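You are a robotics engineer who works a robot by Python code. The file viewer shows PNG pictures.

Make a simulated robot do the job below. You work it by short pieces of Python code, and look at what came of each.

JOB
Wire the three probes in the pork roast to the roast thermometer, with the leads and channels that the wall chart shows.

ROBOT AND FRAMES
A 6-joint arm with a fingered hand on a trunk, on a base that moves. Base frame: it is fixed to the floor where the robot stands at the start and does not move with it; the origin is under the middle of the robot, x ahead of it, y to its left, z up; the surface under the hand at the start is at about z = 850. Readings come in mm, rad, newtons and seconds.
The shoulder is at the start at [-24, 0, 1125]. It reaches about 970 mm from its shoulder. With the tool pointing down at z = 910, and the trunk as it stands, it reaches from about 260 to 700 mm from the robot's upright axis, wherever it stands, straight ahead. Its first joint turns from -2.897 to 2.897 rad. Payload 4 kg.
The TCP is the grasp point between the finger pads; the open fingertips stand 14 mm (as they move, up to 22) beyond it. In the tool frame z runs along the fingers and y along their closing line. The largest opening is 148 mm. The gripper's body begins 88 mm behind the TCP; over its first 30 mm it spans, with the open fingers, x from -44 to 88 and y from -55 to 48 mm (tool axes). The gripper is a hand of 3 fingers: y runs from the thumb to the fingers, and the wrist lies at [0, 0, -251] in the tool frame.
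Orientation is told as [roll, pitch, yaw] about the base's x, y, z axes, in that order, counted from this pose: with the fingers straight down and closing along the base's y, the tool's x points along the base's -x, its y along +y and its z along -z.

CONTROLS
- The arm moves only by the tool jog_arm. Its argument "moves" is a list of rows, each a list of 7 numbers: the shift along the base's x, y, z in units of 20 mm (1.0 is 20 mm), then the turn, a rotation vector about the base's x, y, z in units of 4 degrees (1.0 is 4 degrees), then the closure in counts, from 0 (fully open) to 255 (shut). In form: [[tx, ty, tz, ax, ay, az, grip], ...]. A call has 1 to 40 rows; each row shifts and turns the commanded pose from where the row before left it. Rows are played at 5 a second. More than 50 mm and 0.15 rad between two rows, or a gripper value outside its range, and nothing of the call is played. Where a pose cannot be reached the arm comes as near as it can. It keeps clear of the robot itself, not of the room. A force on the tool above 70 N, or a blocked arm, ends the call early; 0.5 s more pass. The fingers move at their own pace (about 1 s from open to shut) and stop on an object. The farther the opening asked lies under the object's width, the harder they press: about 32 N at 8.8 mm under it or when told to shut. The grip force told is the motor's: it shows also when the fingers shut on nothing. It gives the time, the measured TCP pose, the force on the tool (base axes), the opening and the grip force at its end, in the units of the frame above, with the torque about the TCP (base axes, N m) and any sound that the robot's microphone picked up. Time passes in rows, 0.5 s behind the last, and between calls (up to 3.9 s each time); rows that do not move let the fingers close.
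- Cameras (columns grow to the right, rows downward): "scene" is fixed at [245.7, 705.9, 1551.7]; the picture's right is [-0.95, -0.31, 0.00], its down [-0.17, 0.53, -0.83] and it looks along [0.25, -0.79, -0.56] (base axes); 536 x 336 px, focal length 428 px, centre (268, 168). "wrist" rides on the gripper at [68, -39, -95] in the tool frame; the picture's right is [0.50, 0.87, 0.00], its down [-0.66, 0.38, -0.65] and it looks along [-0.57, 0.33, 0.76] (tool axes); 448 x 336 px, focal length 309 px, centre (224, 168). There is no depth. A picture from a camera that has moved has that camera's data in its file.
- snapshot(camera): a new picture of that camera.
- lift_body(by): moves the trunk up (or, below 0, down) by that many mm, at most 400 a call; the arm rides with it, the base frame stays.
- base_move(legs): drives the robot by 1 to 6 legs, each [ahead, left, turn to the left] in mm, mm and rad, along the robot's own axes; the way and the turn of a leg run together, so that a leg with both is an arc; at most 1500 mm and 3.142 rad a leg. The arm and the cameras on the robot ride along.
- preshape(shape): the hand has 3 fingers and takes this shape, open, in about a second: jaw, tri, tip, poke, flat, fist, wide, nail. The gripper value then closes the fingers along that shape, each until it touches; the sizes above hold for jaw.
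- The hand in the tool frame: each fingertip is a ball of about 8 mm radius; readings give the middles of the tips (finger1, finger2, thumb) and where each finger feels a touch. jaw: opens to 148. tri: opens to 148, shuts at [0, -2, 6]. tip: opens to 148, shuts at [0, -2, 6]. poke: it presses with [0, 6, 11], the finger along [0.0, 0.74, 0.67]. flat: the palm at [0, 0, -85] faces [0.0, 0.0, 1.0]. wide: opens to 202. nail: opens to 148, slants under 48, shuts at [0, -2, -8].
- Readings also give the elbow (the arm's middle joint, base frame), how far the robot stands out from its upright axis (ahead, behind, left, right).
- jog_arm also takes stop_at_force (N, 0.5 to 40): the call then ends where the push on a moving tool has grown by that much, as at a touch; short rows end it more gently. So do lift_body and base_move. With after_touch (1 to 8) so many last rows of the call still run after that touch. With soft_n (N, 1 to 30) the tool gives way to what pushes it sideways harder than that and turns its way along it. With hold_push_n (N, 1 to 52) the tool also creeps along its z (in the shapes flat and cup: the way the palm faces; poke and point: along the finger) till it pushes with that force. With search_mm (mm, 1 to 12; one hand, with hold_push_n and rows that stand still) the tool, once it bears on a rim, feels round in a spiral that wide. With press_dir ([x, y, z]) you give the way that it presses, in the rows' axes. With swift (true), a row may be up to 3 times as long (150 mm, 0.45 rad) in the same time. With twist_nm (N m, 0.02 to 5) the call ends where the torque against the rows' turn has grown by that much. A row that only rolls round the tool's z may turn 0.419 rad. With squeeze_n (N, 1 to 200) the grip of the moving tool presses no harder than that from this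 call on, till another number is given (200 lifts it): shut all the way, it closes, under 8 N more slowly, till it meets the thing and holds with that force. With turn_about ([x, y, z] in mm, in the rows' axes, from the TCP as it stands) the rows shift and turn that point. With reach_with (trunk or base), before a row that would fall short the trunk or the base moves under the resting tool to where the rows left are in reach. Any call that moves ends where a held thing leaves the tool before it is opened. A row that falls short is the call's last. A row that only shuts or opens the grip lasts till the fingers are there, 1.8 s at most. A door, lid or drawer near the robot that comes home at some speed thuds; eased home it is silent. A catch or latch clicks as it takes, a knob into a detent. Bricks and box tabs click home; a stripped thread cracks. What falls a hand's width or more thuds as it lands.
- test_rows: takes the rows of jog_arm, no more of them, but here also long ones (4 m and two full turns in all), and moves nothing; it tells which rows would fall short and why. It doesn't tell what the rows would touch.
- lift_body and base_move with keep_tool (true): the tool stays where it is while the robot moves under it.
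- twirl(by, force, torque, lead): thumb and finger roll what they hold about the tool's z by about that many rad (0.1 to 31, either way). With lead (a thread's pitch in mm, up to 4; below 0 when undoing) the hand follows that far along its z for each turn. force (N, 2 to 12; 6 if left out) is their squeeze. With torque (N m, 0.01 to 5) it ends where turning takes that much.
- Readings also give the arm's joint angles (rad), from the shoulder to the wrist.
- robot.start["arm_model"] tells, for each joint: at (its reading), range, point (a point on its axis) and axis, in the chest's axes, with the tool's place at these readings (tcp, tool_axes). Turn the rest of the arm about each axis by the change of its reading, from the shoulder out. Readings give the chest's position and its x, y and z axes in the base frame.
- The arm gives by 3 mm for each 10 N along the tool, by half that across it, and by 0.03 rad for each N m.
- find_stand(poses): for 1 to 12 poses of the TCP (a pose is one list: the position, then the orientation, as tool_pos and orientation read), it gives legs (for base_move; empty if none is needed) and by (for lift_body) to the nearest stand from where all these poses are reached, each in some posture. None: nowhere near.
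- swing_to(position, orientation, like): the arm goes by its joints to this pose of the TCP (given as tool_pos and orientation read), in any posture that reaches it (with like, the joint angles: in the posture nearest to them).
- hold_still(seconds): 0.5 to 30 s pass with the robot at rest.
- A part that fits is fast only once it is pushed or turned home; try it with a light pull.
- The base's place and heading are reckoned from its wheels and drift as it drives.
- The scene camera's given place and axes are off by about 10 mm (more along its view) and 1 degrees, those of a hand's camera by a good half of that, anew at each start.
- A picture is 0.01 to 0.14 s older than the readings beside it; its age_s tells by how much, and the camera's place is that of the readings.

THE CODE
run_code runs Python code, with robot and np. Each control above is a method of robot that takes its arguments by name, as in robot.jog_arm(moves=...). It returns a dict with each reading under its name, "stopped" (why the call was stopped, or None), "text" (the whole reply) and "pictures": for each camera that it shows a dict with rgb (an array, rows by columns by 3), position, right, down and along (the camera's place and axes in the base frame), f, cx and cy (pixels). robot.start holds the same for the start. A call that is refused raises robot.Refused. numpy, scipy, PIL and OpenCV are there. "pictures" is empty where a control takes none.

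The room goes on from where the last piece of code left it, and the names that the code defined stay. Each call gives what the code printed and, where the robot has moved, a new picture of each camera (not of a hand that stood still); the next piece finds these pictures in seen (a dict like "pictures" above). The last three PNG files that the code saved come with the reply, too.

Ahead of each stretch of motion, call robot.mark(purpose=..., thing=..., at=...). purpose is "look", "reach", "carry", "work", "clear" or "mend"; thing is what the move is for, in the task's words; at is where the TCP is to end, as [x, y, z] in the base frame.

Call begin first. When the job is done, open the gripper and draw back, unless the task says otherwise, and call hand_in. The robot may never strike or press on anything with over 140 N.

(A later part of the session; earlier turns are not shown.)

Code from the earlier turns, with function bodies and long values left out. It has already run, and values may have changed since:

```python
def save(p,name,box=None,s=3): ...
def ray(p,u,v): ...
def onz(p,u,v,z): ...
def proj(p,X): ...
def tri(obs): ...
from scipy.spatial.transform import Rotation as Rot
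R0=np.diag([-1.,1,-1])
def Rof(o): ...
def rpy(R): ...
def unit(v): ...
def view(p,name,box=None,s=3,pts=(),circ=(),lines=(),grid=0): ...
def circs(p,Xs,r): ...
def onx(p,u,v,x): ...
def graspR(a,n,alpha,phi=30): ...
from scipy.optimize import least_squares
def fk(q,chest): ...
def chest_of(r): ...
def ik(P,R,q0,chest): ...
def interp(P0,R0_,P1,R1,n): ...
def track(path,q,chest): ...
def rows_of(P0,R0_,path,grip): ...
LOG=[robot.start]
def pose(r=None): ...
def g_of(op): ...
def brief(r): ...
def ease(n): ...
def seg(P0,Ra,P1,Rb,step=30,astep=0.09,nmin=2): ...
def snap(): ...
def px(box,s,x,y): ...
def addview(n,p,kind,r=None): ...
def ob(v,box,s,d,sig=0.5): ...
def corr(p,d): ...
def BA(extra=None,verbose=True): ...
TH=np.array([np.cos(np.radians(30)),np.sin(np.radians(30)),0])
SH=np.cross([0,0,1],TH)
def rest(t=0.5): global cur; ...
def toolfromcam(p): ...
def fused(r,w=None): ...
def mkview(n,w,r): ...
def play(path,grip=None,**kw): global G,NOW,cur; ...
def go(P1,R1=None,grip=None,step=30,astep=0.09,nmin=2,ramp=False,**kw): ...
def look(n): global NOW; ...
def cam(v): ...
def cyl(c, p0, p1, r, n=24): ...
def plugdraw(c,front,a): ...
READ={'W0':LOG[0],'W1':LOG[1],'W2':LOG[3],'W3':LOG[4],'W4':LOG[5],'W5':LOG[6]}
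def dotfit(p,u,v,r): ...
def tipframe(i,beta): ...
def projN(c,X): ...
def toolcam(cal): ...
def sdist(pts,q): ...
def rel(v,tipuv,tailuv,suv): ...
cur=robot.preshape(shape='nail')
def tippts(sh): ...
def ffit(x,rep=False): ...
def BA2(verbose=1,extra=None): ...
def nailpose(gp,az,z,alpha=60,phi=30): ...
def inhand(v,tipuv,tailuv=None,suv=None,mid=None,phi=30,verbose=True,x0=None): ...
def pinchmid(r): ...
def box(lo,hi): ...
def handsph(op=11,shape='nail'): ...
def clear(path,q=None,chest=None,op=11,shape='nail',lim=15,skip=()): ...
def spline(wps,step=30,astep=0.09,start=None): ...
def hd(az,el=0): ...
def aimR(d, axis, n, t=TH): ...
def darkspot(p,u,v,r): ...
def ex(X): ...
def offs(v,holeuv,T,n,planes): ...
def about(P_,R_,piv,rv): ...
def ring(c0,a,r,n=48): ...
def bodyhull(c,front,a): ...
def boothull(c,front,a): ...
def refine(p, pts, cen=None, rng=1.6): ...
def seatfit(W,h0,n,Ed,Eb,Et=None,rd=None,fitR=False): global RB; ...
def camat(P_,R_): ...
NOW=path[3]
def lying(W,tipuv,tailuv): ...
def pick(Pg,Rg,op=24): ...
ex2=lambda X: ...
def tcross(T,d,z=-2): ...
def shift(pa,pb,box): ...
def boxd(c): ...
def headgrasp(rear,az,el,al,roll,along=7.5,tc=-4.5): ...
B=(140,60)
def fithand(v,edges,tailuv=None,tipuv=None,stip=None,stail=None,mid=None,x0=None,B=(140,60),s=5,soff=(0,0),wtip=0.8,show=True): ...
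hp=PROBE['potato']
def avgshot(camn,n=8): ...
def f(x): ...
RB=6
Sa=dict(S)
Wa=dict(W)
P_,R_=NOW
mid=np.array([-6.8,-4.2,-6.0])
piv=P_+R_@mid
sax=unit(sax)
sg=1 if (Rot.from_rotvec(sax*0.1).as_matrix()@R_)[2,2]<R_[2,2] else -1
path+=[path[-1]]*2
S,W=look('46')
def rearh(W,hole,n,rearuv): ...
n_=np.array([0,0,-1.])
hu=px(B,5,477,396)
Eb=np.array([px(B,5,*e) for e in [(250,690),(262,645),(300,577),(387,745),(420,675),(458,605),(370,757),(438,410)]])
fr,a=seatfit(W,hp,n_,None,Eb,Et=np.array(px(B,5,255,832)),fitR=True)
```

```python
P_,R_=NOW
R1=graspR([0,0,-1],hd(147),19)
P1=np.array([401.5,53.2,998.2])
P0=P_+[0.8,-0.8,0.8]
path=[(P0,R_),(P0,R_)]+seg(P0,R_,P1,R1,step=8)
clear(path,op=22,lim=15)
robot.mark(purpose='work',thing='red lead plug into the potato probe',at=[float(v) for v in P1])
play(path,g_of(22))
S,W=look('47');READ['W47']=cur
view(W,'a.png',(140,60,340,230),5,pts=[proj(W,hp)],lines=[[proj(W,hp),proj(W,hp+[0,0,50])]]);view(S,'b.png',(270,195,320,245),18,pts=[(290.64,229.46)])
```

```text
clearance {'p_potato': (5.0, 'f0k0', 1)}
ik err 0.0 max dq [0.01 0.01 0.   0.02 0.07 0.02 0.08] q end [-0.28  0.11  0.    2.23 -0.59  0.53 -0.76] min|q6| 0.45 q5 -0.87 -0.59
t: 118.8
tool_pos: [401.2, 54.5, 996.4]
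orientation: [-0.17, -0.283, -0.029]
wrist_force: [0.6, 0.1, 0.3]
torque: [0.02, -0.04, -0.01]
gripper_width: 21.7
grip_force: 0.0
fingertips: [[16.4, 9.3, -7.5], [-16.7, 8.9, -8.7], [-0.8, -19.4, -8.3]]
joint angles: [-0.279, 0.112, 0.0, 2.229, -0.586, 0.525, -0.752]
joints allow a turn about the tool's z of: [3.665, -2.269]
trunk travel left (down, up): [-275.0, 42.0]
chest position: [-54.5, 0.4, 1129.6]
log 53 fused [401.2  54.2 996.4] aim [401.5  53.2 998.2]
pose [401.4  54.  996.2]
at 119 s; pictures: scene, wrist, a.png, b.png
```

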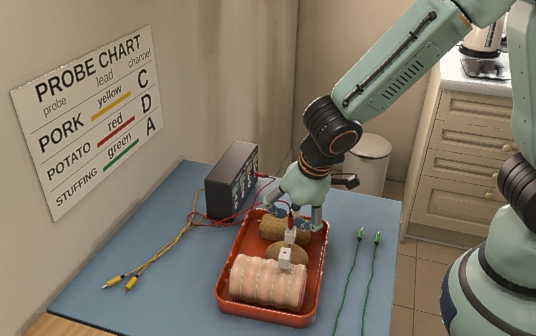

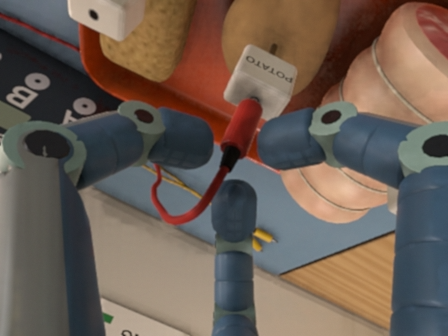

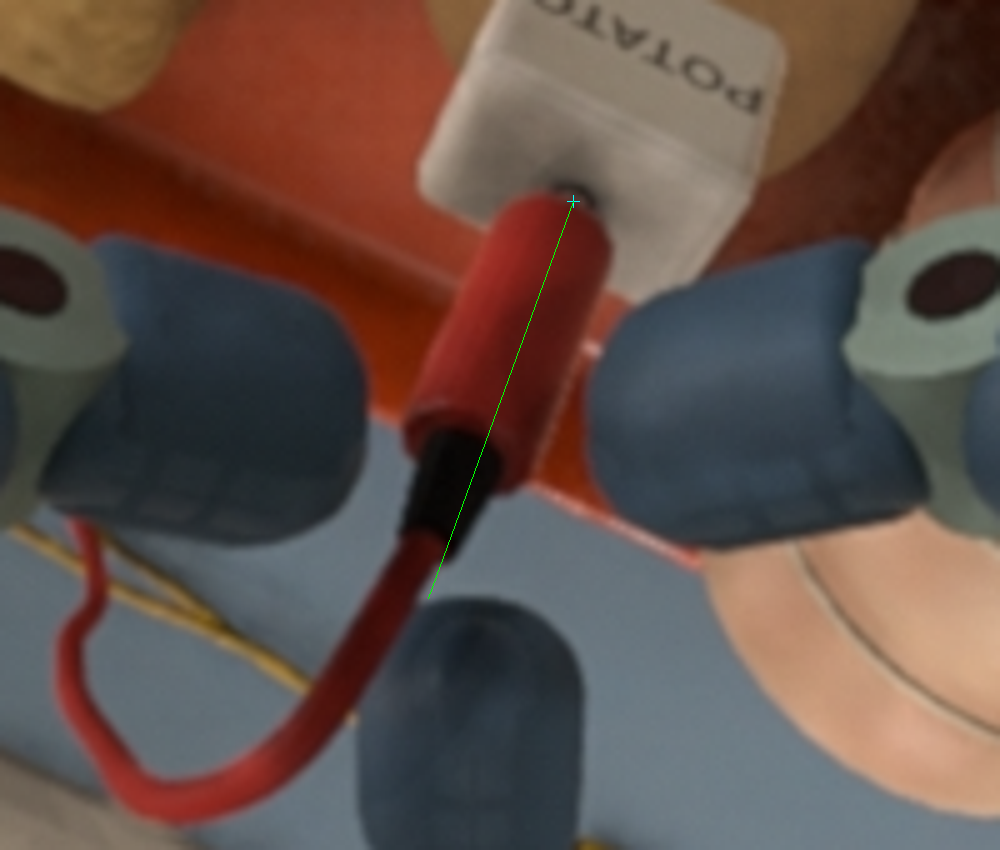

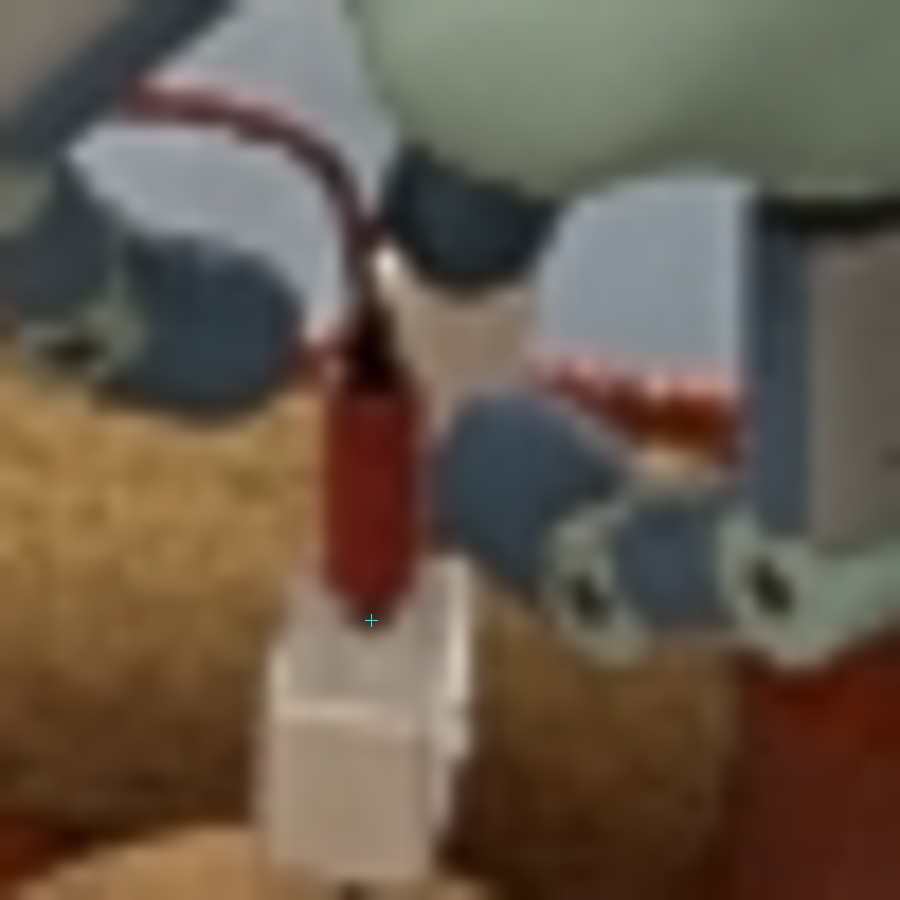

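```python
Eb=np.array([px(B,5,*e) for e in [(404,430),(440,340),(492,230),(520,199),(550,192),(611,250),(580,350),(535,465),(510,490)]])
fr,a=seatfit(W,hp,n_,None,Eb,Et=np.array(px(B,5,428,546)),fitR=True)
view(W,'a.png',(140,60,340,240),5,lines=plugdraw(W,fr,a))
rear=fr-28*a;P_,R_=NOW;print('rear',rear,'in tool',R_.T@(rear-P_),'axis tool',R_.T@a,'TCP',P_)
r=LOG[28];Pq,Rq=fused(r) if False else (np.array(r['tool_pos']),Rot.from_euler('xyz',r['orientation']).as_matrix()@R0)
print('D case rear in tool',Rq.T@(np.array([573.2-32.3,-210.7,886.9])-Pq),Rq.T@[1,0,0])
```

```text
gap 6.44 axis [-0.013  0.026 -1.   ] R 5.68 res [-0.8  1.2  0.5 -0.9  0.4 -0.8  1.3  0.6 -1.9  0.8  0.4 -0.6 -0.1 -0.3
  0.6 -2.2]
rear [402.234  52.319 993.594] in tool [-0.114 -1.166  2.972] axis tool [0.293 0.185 0.938] TCP [401.409  53.993 996.186]
D case rear in tool [0.918 0.417 3.563] [0.257 0.149 0.955]
at 119 s; pictures: a.png
```

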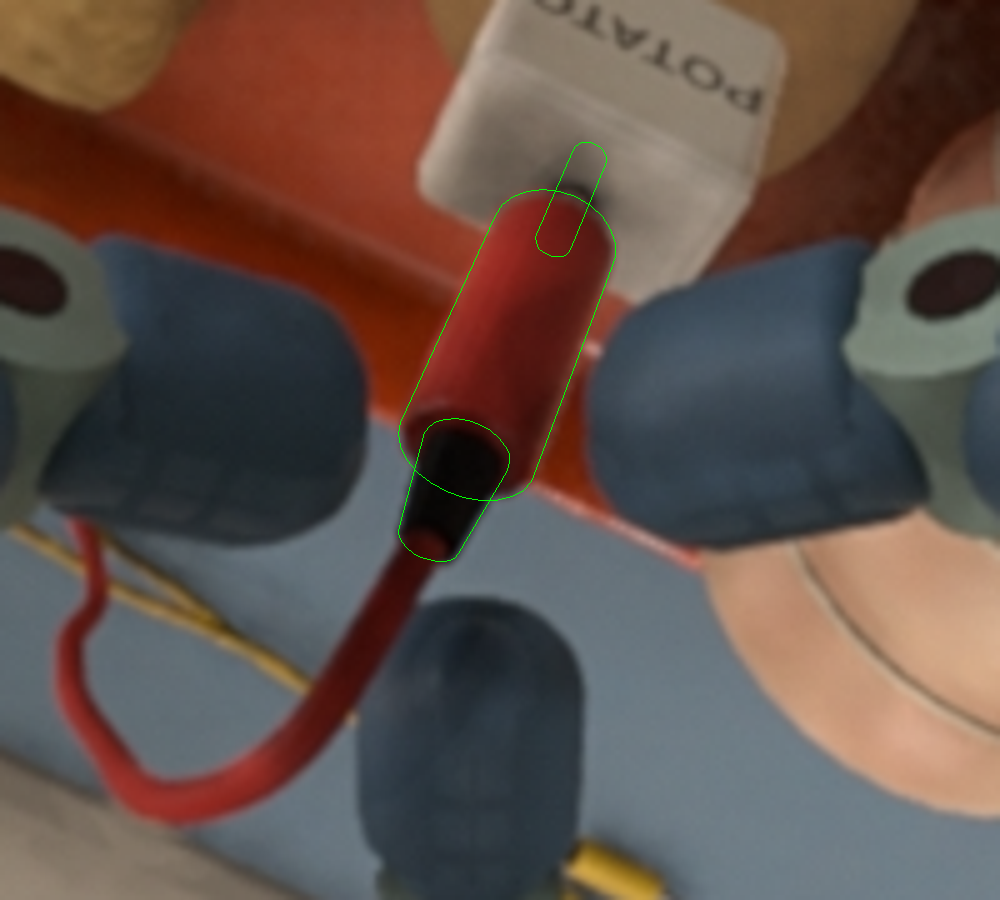

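```python
P_,R_=NOW
P1=P_+[0.6,-1.5,1.6]
robot.mark(purpose='work',thing='red lead plug into the potato probe',at=[float(v) for v in P1])
play([(P1,R_)]*4,[g_of(16),g_of(10),255,255],squeeze_n=12)
S,W=look('48');READ['W48']=cur
view(W,'a.png',(140,60,340,230),5,pts=[proj(W,hp)],lines=[[proj(W,hp),proj(W,hp+[0,0,50])]]);view(S,'b.png',(270,195,320,245),18,pts=[(290.64,229.46)])
```

```text
t: 120.5
tool_pos: [401.0, 51.7, 999.4]
orientation: [-0.168, -0.283, -0.029]
wrist_force: [-1.6, 0.0, 1.7]
mean force: [-0.02, 0.1, 1.48]
torque: [0.01, 0.03, 0.0]
gripper_width: 1.2
grip_force: 4.9
fingertips: [[7.9, 5.1, -6.9], [-8.2, 4.6, -8.1], [0.3, -8.7, -8.3]]
touch: [[3.1, 2.2, 0.1], [-3.7, 1.0, -5.7], [-1.0, -2.6, -4.9]]
joint angles: [-0.274, 0.106, 0.0, 2.227, -0.576, 0.531, -0.77]
joints allow a turn about the tool's z of: [3.665, -2.269]
trunk travel left (down, up): [-275.0, 42.0]
chest position: [-54.7, 0.5, 1129.6]
log 54 fused [401.   51.9 999.2] aim [402.   52.5 997.8]
pose [401.   52.  998.9]
at 121 s; pictures: scene, wrist, a.png, b.png
```

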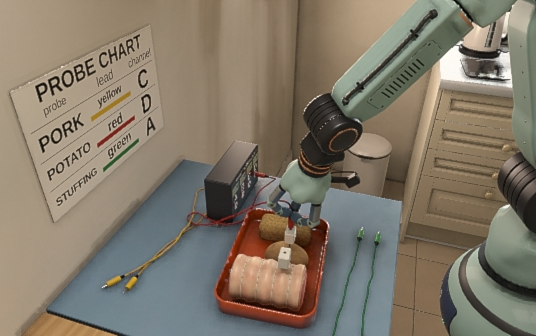

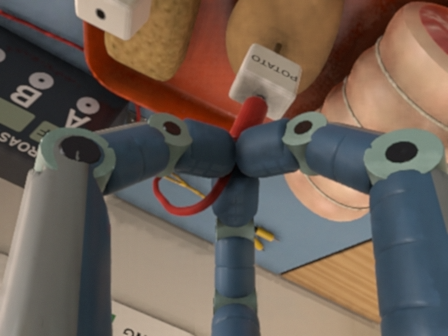

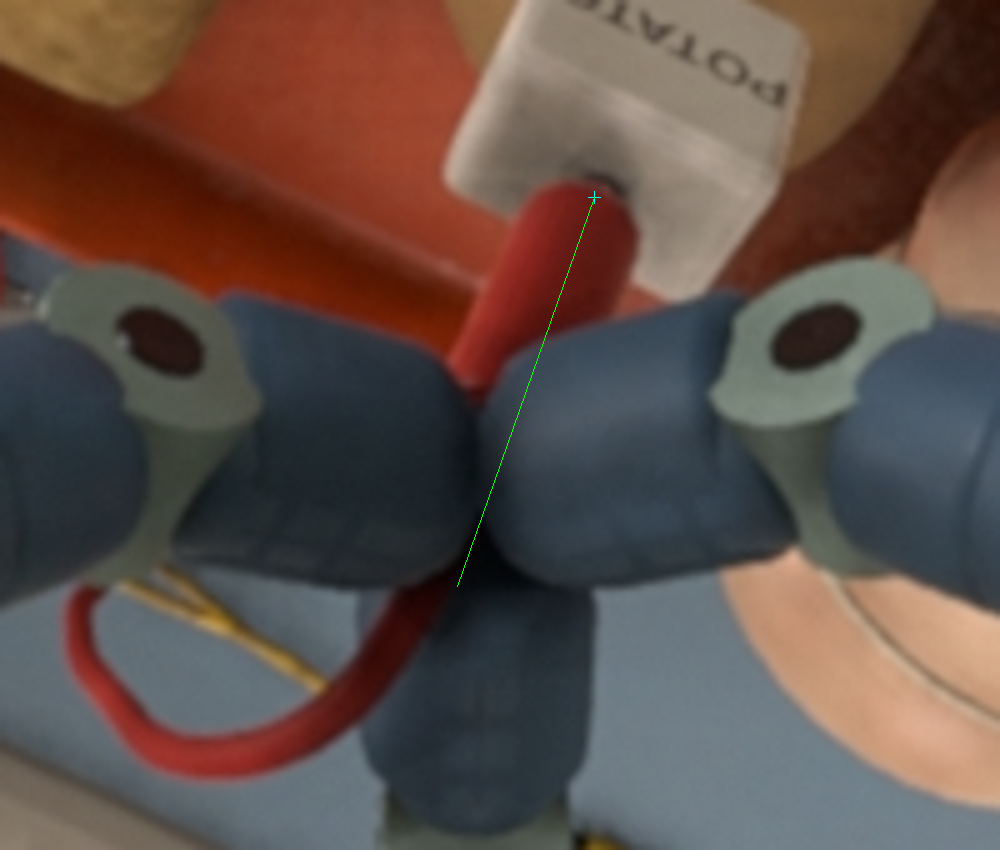

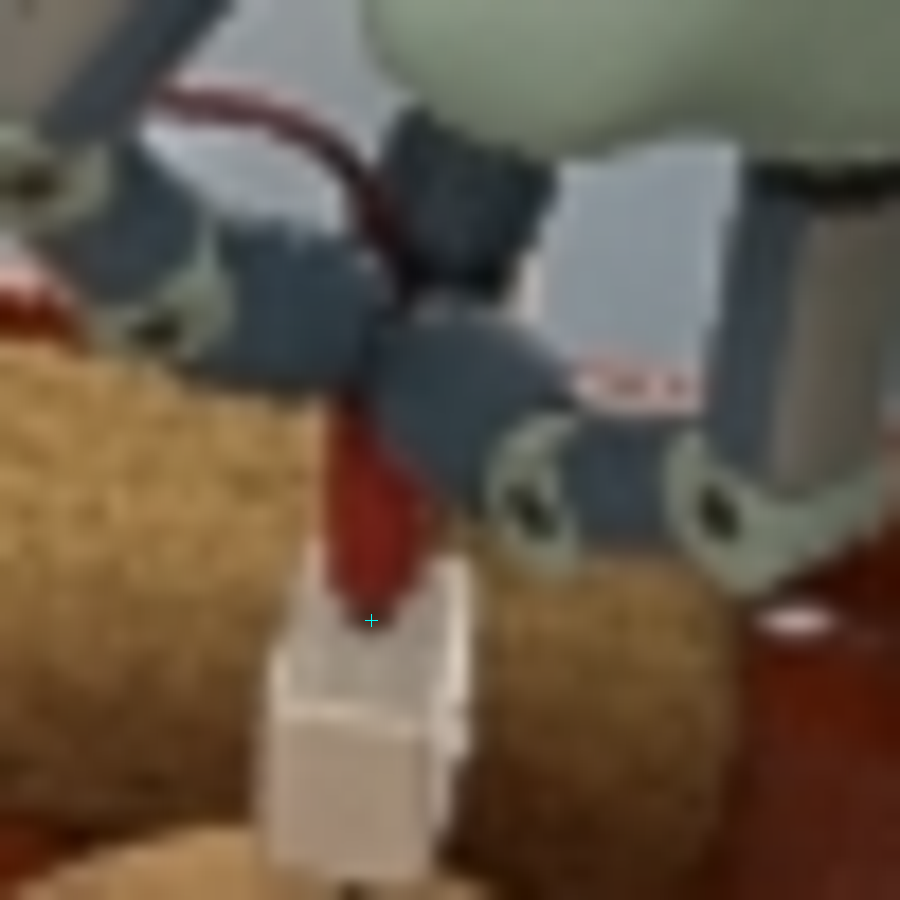

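```python
P_,R_=NOW
path=interp(P_,R_,P_+[1.0,0.3,-4],R_,3)+interp(P_+[1.0,0.3,-4],R_,P_+[1.0,0.3,-19],R_,13)
robot.mark(purpose='work',thing='red lead plug into the potato probe',at=[float(v) for v in P_+[1,0.3,-8]])
play(path,255,stop_at_force=24,squeeze_n=20)
S,W=look('49');READ['W49']=cur
view(W,'a.png',(140,60,340,230),5,pts=[proj(W,hp)],lines=[[proj(W,hp),proj(W,hp+[0,0,50])]]);view(S,'b.png',(270,195,320,245),18,pts=[(290.64,229.46)])
```

```text
t: 124.6
tool_pos: [400.9, 52.8, 989.8]
orientation: [-0.167, -0.292, -0.031]
wrist_force: [-4.0, 1.7, 7.9]
torque: [0.02, 0.06, -0.01]
gripper_width: 0.8
grip_force: 20.0
fingertips: [[5.9, 4.2, -9.1], [-9.0, 4.9, -7.4], [0.3, -8.7, -8.3]]
touch: [[1.3, 1.8, -3.1], [-5.4, 1.7, -4.6], [-1.3, -3.9, -5.0]]
joint angles: [-0.278, 0.124, 0.0, 2.239, -0.618, 0.501, -0.721]
joints allow a turn about the tool's z of: [3.665, -2.269]
trunk travel left (down, up): [-275.0, 42.0]
chest position: [-54.2, 0.4, 1129.4]
heard: snap
stopped in row 16: the force on the tool changed by as much as was asked; the commanded pose now lies on the row's line, as far along as the tool got
log 55 fused [401.5  53.2 989.9] aim [402.   52.3 979.9]
pose [401.5  53.2 989.7]
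at 125 s; pictures: scene, wrist, a.png, b.png
```

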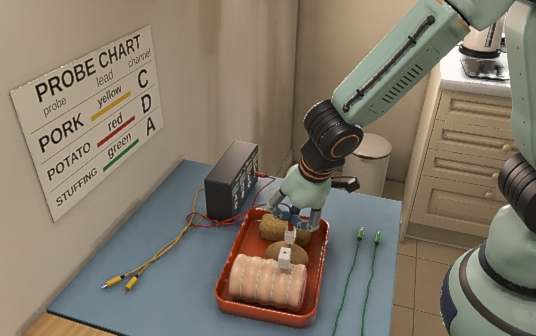

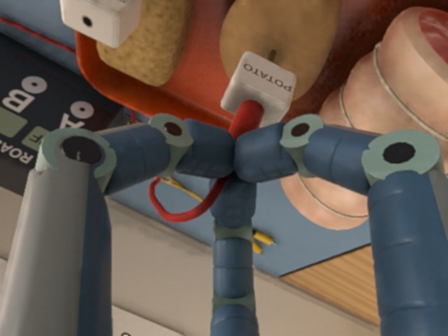

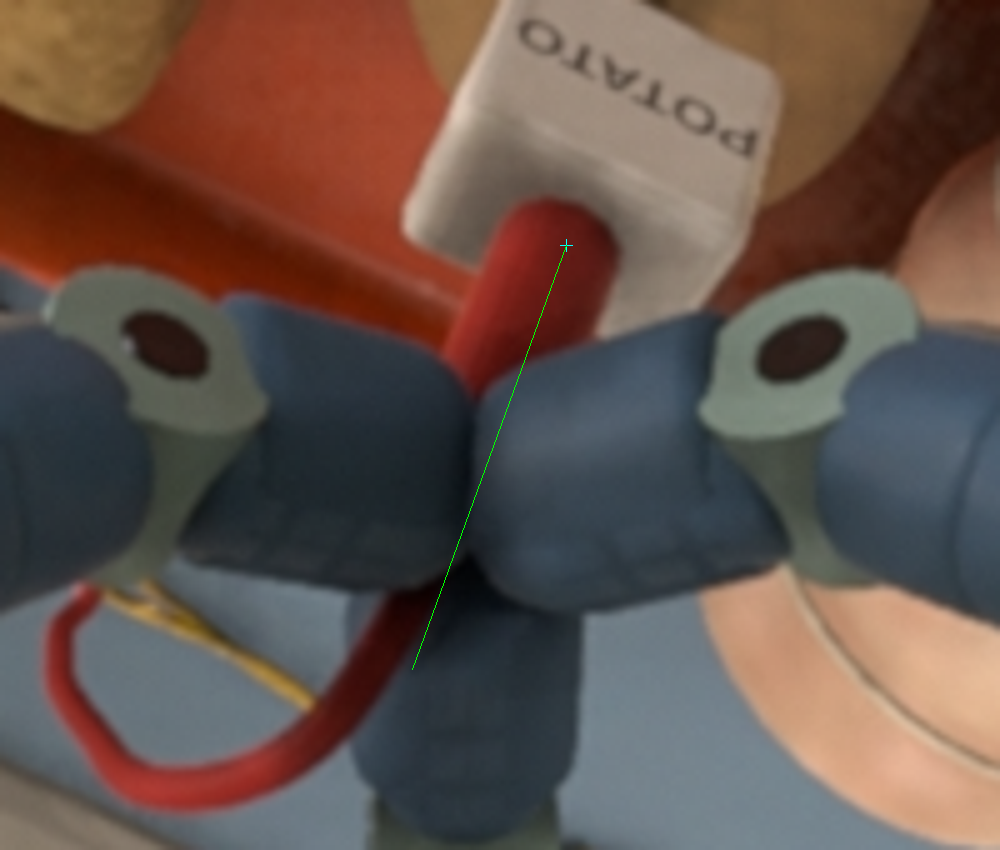

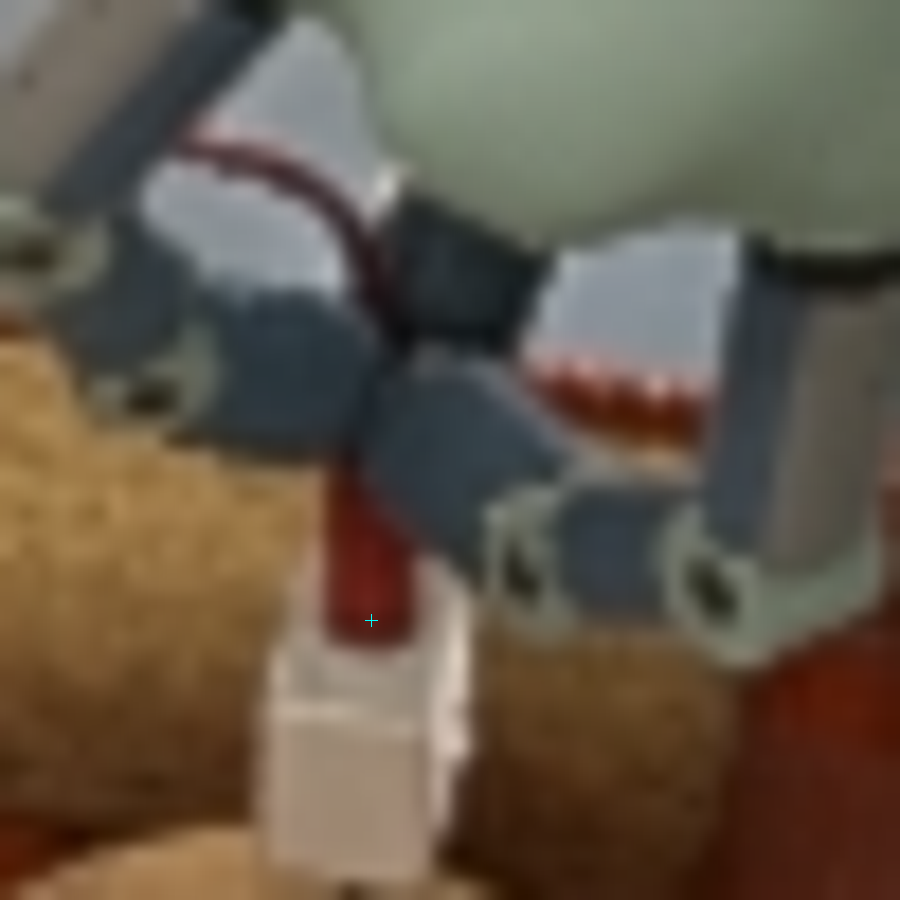

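```python
P_,R_=NOW
path=interp(P_,R_,P_+[-1.0,0.4,7.5],R_,4)+[(P_+[-1.0,0.4,7.5],R_)]*2
robot.mark(purpose='work',thing='red lead plug in the potato probe (light pull)',at=[float(v) for v in P_+[0,0,4]])
play(path,255,squeeze_n=20)
S,W=look('50');READ['W50']=cur
view(W,'a.png',(140,60,340,230),5,pts=[proj(W,hp)]);view(S,'b.png',(0,120,420,336),2.5)
```

```text
t: 126.0
tool_pos: [400.5, 53.6, 993.9]
orientation: [-0.171, -0.283, -0.028]
wrist_force: [-1.3, 1.4, 0.1]
mean force: [-1.41, 0.67, 0.1]
torque: [0.01, 0.03, 0.01]
gripper_width: 0.1
grip_force: 14.1
fingertips: [[6.2, 3.1, -9.6], [-7.2, 5.4, -6.4], [-0.5, -7.8, -7.3]]
touch: [[1.0, 0.7, -1.8], [-3.9, 2.1, -1.6], [0.1, -3.1, -3.2]]
joint angles: [-0.278, 0.115, 0.0, 2.232, -0.592, 0.522, -0.749]
joints allow a turn about the tool's z of: [3.665, -2.269]
trunk travel left (down, up): [-275.0, 42.0]
chest position: [-52.7, -0.2, 1130.1]
log 56 fused [401.4  53.1 994.5] aim [400.5  53.6 997.2]
pose [401.2  53.2 994.2]
at 126 s; pictures: scene, wrist, a.png, b.png
```

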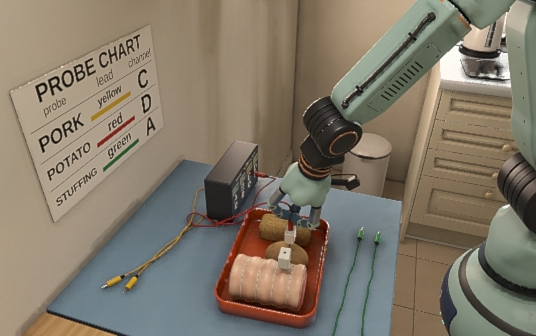

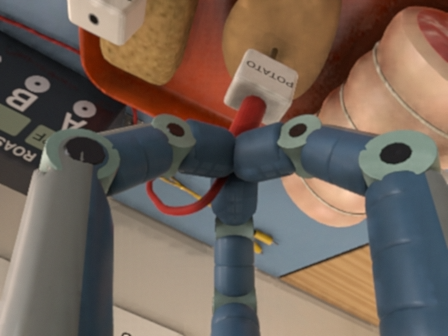

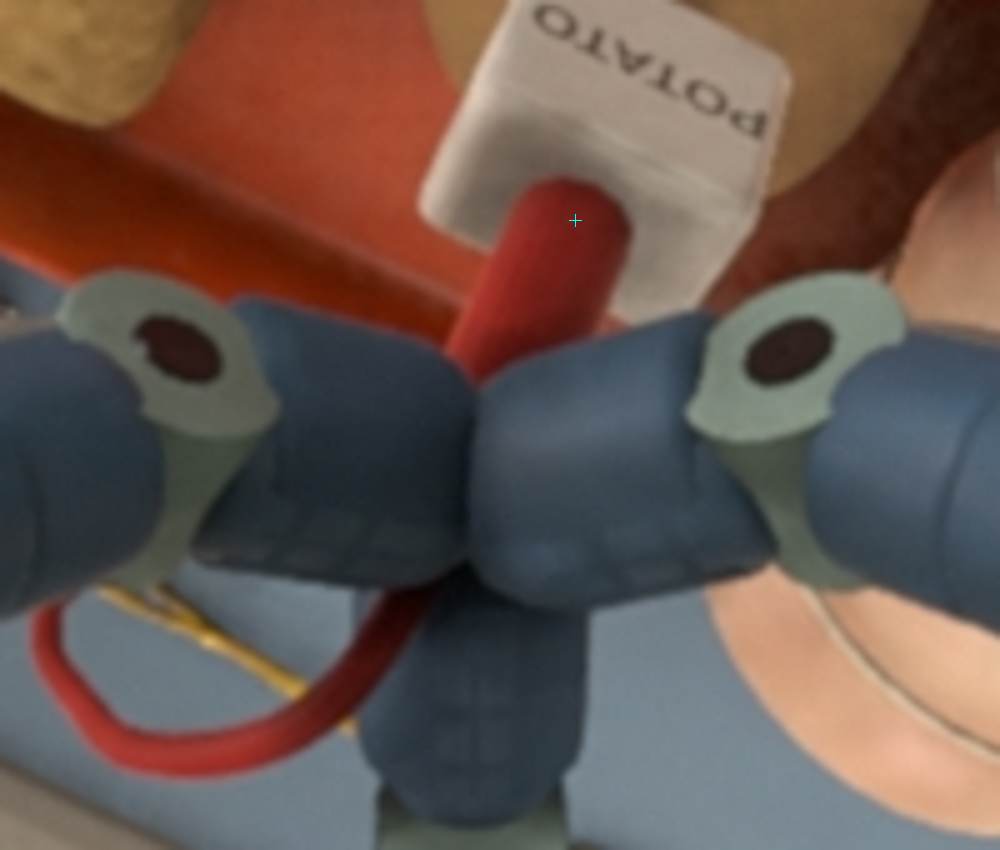

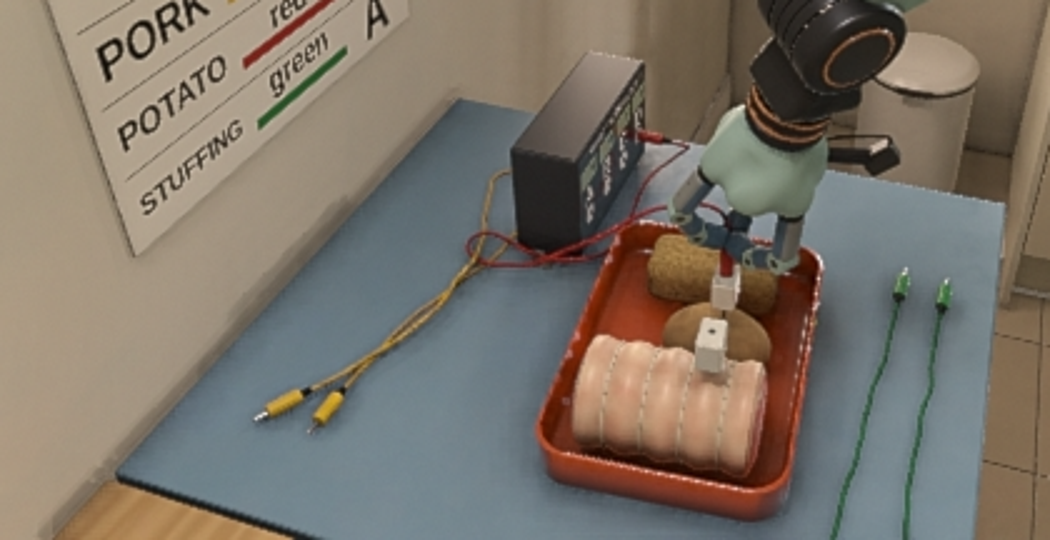

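```python
P_,R_=NOW
path=interp(P_,R_,P_+[0,0,4],R_,3)+[(P_+[0,0,4],R_)]*2
robot.mark(purpose='work',thing='red lead plug in the potato probe (light pull)',at=[float(v) for v in P_+[0,0,3]])
play(path,255,stop_at_force=3.5,squeeze_n=20)
S,W=look('51');READ['W51']=cur
view(W,'a.png',(140,60,340,230),5,pts=[proj(W,hp)])
Sa=dict(S);Sa['rgb']=np.clip(avgshot('scene')*1.2,0,255).astype(np.uint8)
view(Sa,'b.png',(90,255,160,305),14,grid=5);view(Sa,'c.png',(140,160,310,260),6,grid=10)
```

```text
t: 127.6
tool_pos: [402.1, 53.7, 997.8]
orientation: [-0.17, -0.283, -0.03]
wrist_force: [-1.6, 1.0, 0.6]
mean force: [-2.04, 0.72, -2.48]
torque: [0.0, 0.01, -0.01]
gripper_width: 0.1
grip_force: 20.4
fingertips: [[4.9, 2.9, -8.3], [-8.4, 5.4, -5.9], [0.6, -8.5, -5.8]]
touch: [[0.8, 0.7, -2.3], [-4.0, 2.0, 1.9], [-0.6, -2.1, -0.6]]
joint angles: [-0.278, 0.112, 0.0, 2.227, -0.585, 0.529, -0.757]
joints allow a turn about the tool's z of: [3.665, -2.269]
trunk travel left (down, up): [-275.0, 42.0]
chest position: [-52.8, -0.2, 1130.2]
stopped in row 5: the force on the tool changed by as much as was asked; the commanded pose now lies on the row's line, as far along as the tool got
log 57 fused [402.6  53.1 997.7] aim [401.2  53.2 998.2]
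pose [402.   53.4 997.7]
at 128 s; pictures: scene, wrist, a.png, b.png, c.png
```

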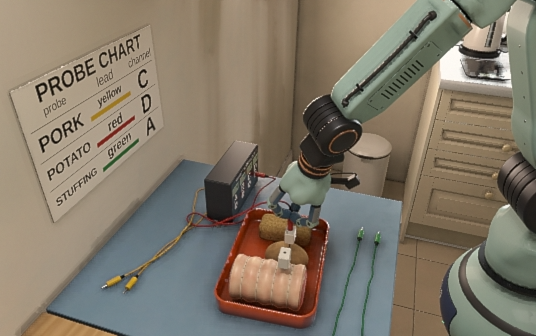

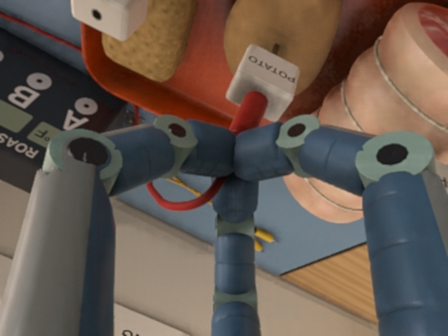

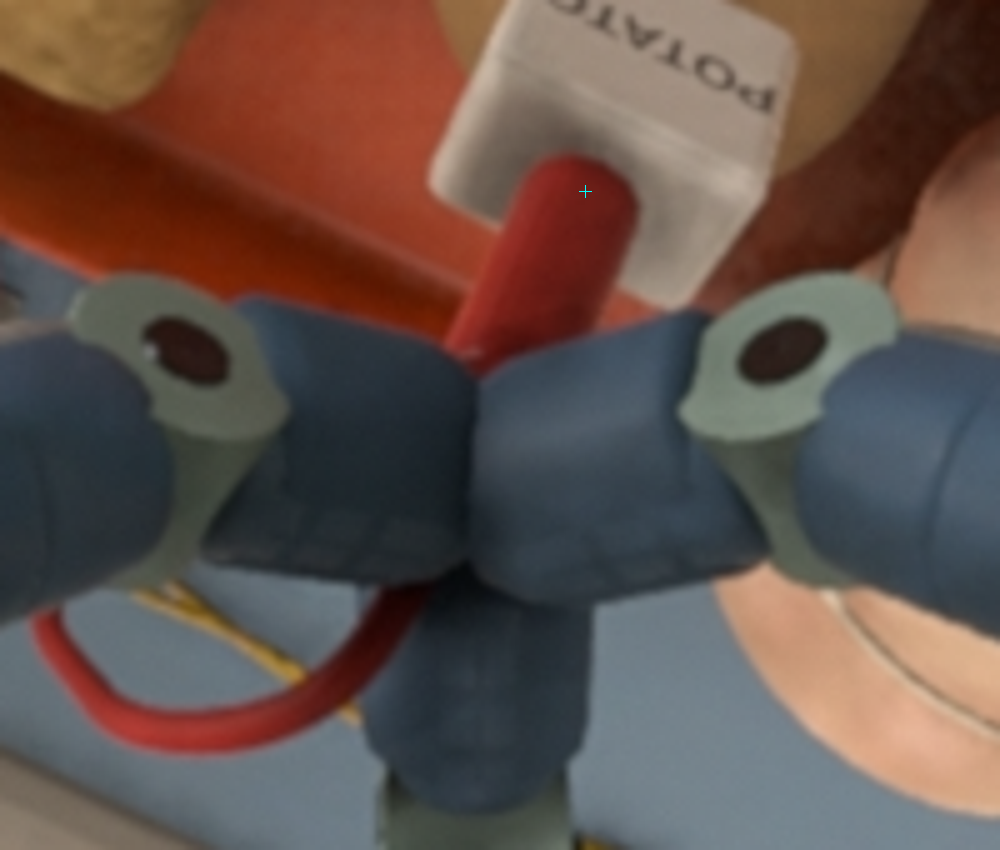

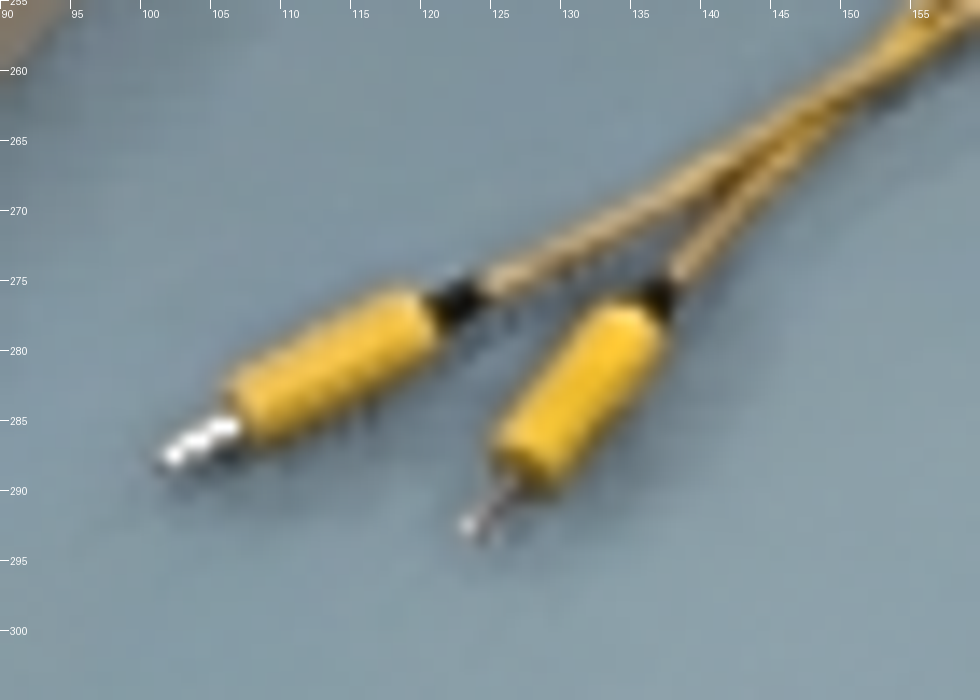

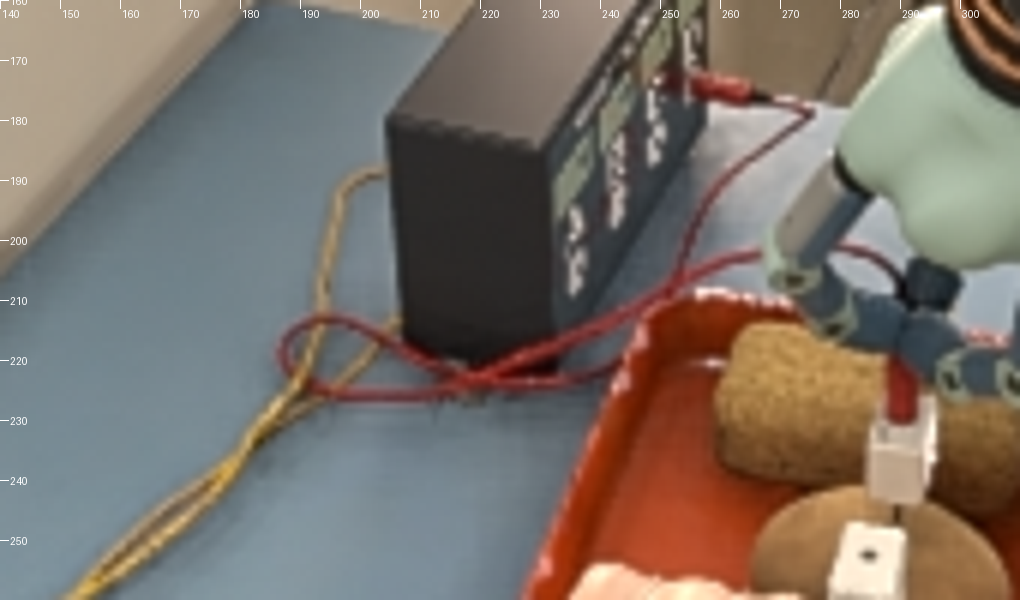

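```python
YB=(90,255)
t2,a2,az2=lying(S,px(YB,14,465,530),px(YB,14,672,285))
t1,a1,az1=lying(S,px(YB,14,160,462),px(YB,14,483,290))
for q in [(600,232),(700,190),(800,125),(740,200),(900,50)]: print(onz(S,*px(YB,14,*q),851.3).round(1))
Pg,Rg=nailpose(t2+a2*17.5,az2,857,alpha=57)
P_,R_=NOW
Ph=Pg+[0,0,28]
Rm=Rot.from_rotvec(Rot.from_matrix(Rg@R_.T).as_rotvec()*0.55).as_matrix()@R_
wps=[(P_+[-3,4,38],R_),(np.array([560,150,1020.]),Rm),(Ph+[-10,-3,40],Rg),(Ph,Rg)]
path=spline(wps,step=32,astep=0.1)
print(len(path),Pg);Q=clear(path+[(Pg-[0,0,4],Rg)],op=26,lim=30)
print(robot.test_rows(moves=rows_of(P_,R_,path+[(Pg-[0,0,4],Rg)],200))['text'][:400])
```

```text
tail [694.7 186.5 855.5] az 87.2 len 50.3
tail [720.9 196.9 855.5] az 60.0 len 50.6
[713.7 178.  851.3]
[704.  165.5 851.3]
[696.8 148.5 851.3]
[697.1 165.3 851.3]
[690.5 129.2 851.3]
21 [695.966 212.401 857.   ]
clearance {'table': (-6.6, 'f1k1', 21)}
ik err 0.0 max dq [0.02 0.09 0.   0.13 0.11 0.07 0.05] q end [-0.11  1.32  0.    0.44  0.59  1.22 -0.57] min|q6| 0.58 q5 -0.55 0.6
every row is in reach
fingertips at the last pose, as now bent (base frame): [[695.0, 212.0, 862.0], [703.0, 204.0, 855.0], [688.0, 205.0, 855.0]]
at 128 s; pictures: scene, wrist
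```

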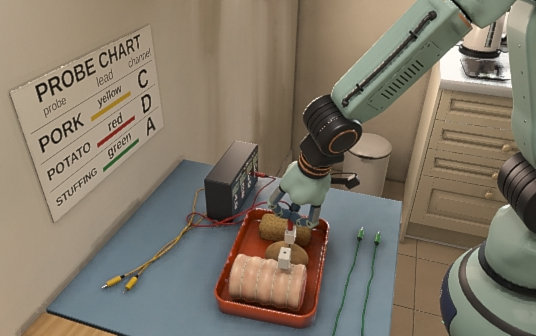

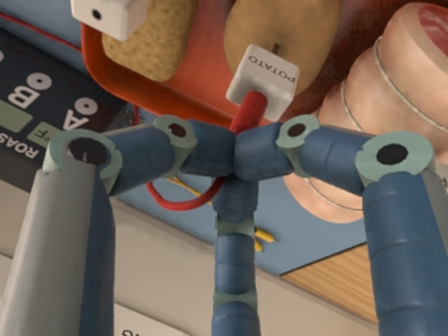

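```python
robot.mark(purpose='clear',thing='red lead plug',at=[float(v) for v in P_+[-3,4,38]])
pre=[(P_,R_)]+path[:6]
play(pre+path[6:7],g_of(26)) if False else None
full=[(P_,R_)]+path
robot.mark(purpose='reach',thing='yellow lead plug',at=[float(v) for v in Ph])
play(full,g_of(25))
S,W=look('52');READ['W52']=cur
view(W,'a.png',(140,30,340,200),5,lines=plugdraw(W,t2+a2*37.8,a2)+plugdraw(W,t1+a1*37.8,a1));view(S,'b.png',(60,130,420,336),3)
```

```text
t: 133.2
tool_pos: [694.3, 211.0, 884.6]
orientation: [0.318, 0.496, -1.016]
wrist_force: [0.4, -0.6, 0.0]
torque: [0.01, 0.04, -0.05]
gripper_width: 25.7
grip_force: 0.1
fingertips: [[19.0, 9.8, -7.8], [-18.0, 10.6, -7.9], [0.7, -20.6, -7.2]]
joint angles: [-0.101, 1.246, 0.0, 0.494, 0.599, 1.236, -0.565]
joints allow a turn about the tool's z of: [3.491, -2.443]
trunk travel left (down, up): [-275.0, 42.0]
chest position: [-52.8, -0.3, 1130.1]
log 58 fused [695.3 210.2 884.8] aim [696.  212.4 885. ]
pose [695.1 209.9 884.2]
at 133 s; pictures: scene, wrist, a.png, b.png
```

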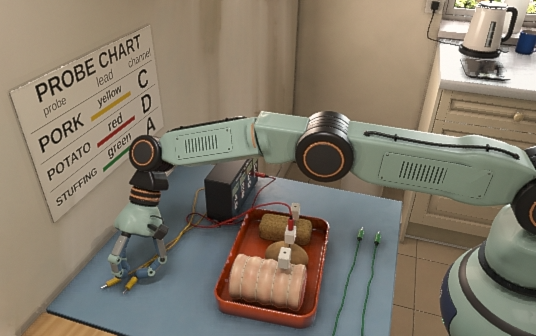

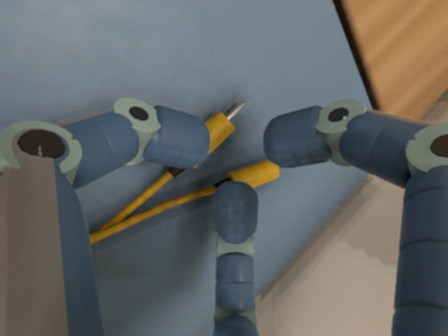

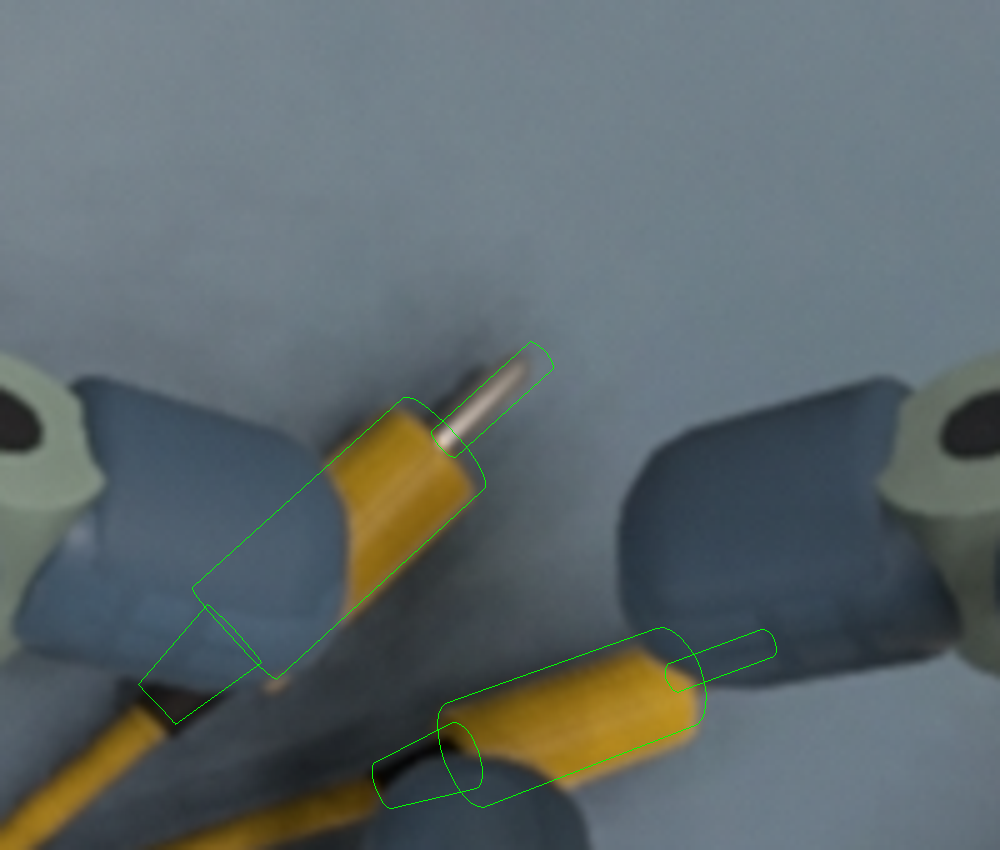

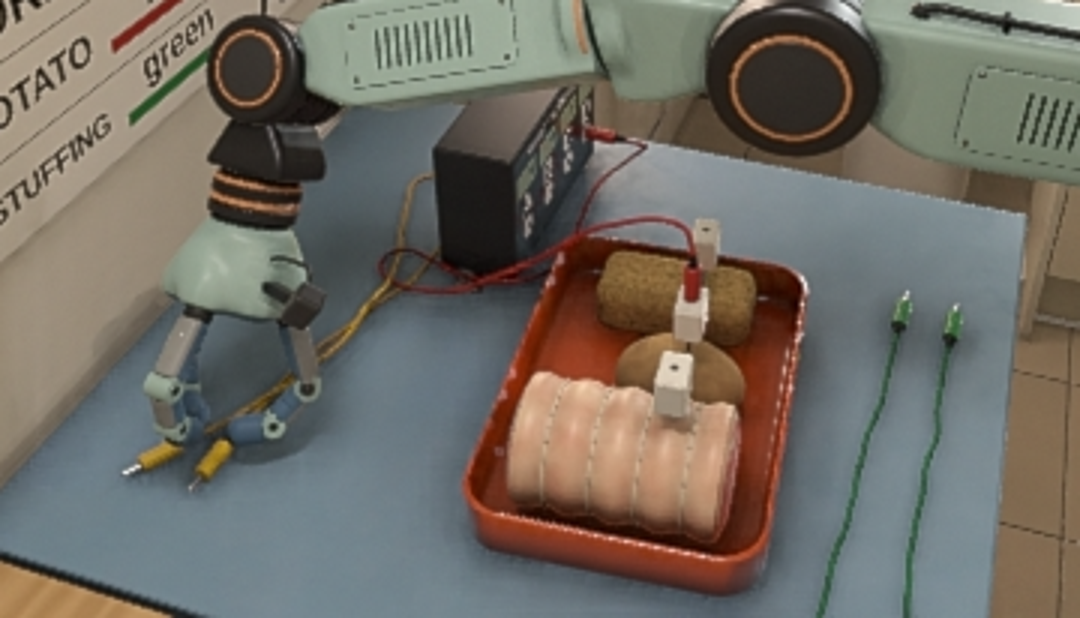

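```python
B2=(140,30)
t2w,a2w,az2w=lying(W,px(B2,5,529,365),px(B2,5,152,716))
print(onz(W,*px(B2,5,378,793),855.5),onz(W,*px(B2,5,200,848),851.5))
off=t2w-t2;t1w=t1+off
def segd(p1,q1,p2,q2):
    u=np.linspace(0,1,25)[:,None];A=p1+(q1-p1)*u;Bq=p2+(q2-p2)*u
    return np.linalg.norm(A[:,None]-Bq[None],axis=2).min()
for yaw in (0,-5,-10):
  for al in (57,60):
    Pg,Rg=nailpose(t2w+a2w*17.5,az2w+np.radians(yaw),857,alpha=al)
    for op in (24,12):
        H={n:Pg+Rg@c for n,c,r in handsph(op)}
        print(yaw,al,op,H['f1k0'].round(1),H['f1k1'].round(1),'barrel',round(segd(H['f1k0'],H['f1k1'],t1w+a1*12,t1w+a1*36)-15,1),'top digit z',H['f0k0'][2].round(1))
```

```text
tail [695.2 185.3 855.5] az 88.0 len 51.0
[721.038 195.737 855.5  ] [712.544 178.607 851.5  ]
0 57 24 [713.  197.6 858.7] [730.2 185.2 858.2] barrel 0.6 top digit z 875.0
0 57 12 [707.9 200.3 860.3] [725.  187.9 859.8] barrel 1.7 top digit z 871.8
0 60 24 [713.  197.7 859.4] [730.2 185.3 859.5] barrel 0.7 top digit z 874.4
0 60 12 [707.9 200.5 860.9] [725.1 188.1 861. ] barrel 1.8 top digit z 871.4
-5 57 24 [712.5 196.1 858.7] [728.5 182.3 858.2] barrel 2.6 top digit z 875.0
-5 57 12 [707.6 199.3 860.3] [723.6 185.4 859.8] barrel 3.7 top digit z 871.8
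-5 60 24 [712.5 196.3 859.4] [728.5 182.4 859.5] barrel 2.6 top digit z 874.4
-5 60 12 [707.6 199.5 860.9] [723.7 185.6 861. ] barrel 3.7 top digit z 871.4
-10 57 24 [711.8 194.7 858.7] [726.6 179.5 858.2] barrel 4.4 top digit z 875.0
-10 57 12 [707.3 198.2 860.3] [722.  183.1 859.8] barrel 5.4 top digit z 871.8
-10 60 24 [711.8 194.8 859.4] [726.6 179.7 859.5] barrel 4.4 top digit z 874.4
-10 60 12 [707.3 198.5 860.9] [722.1 183.3 861. ] barrel 5.5 top digit z 871.4
at 133 s; pictures: none, as the robot has not moved
```

```python
def nailpose2(gp,az,z,alpha=58,roll=0):
    a=np.array([np.cos(az),np.sin(az),0]);s=np.cross(a,[0,0,1.])   # s: finger2's side
    n=np.array([0,0,1.])*np.cos(np.radians(roll))-s*np.sin(np.radians(roll))
    R_=graspR(a,n,alpha);P_=gp-R_@(-7.4*TH+[0,0,-4.]);P_[2]=z;return P_,R_
Pg,Rg=nailpose2(t2w+a2w*17.5,az2w-np.radians(4),857,58,3.5)
H={n:Pg+Rg@c for n,c,r in handsph(25)};print({k:H[k].round(1) for k in('f0k0','f1k0','f1k1','f2k0','f2k1')})
P_,R_=NOW
Pa=Pg.copy();Pa[2]=865;Pb=Pg.copy();Pb[2]=852.5
path=interp(P_,R_,Pa,Rg,4)+interp(Pa,Rg,Pb,Rg,6)
robot.mark(purpose='reach',thing='yellow lead plug',at=[float(v) for v in Pg])
play(path,g_of(25),stop_at_force=3.5)
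S,W=look('53');READ['W53']=cur
view(W,'a.png',(140,60,340,230),5,lines=plugdraw(W,t2w+a2w*37.8,a2w));view(S,'b.png',(90,245,170,305),12)
```

```text
{'f0k0': array([696.9, 224.1, 875. ]), 'f1k0': array([712.8, 196.2, 859.9]), 'f1k1': array([729.1, 182.7, 860.6]), 'f2k0': array([677.6, 199.9, 857.7]), 'f2k1': array([658.9, 190. , 856.3])}
t: 135.6
tool_pos: [698.8, 212.1, 860.2]
orientation: [0.354, 0.441, -1.056]
wrist_force: [-0.9, -0.1, 1.2]
torque: [-0.03, -0.05, -0.02]
gripper_width: 25.6
grip_force: 0.2
fingertips: [[19.0, 9.8, -7.8], [-17.4, 10.2, -9.1], [-0.3, -20.5, -8.4]]
touch: [-, [-24.8, 13.8, -3.0], -]
joint angles: [-0.117, 1.182, 0.0, 0.693, 0.607, 1.038, -0.611]
joints allow a turn about the tool's z of: [3.491, -2.269]
trunk travel left (down, up): [-275.0, 42.0]
chest position: [-53.0, -0.4, 1130.1]
stopped in row 9: the force on the tool changed by as much as was asked; the commanded pose now lies on the row's line, as far along as the tool got
log 59 fused [698.7 212.  860.4] aim [696.7 211.2 852.5]
pose [698.3 211.4 860.1]
at 136 s; pictures: scene, wrist, a.png, b.png
```

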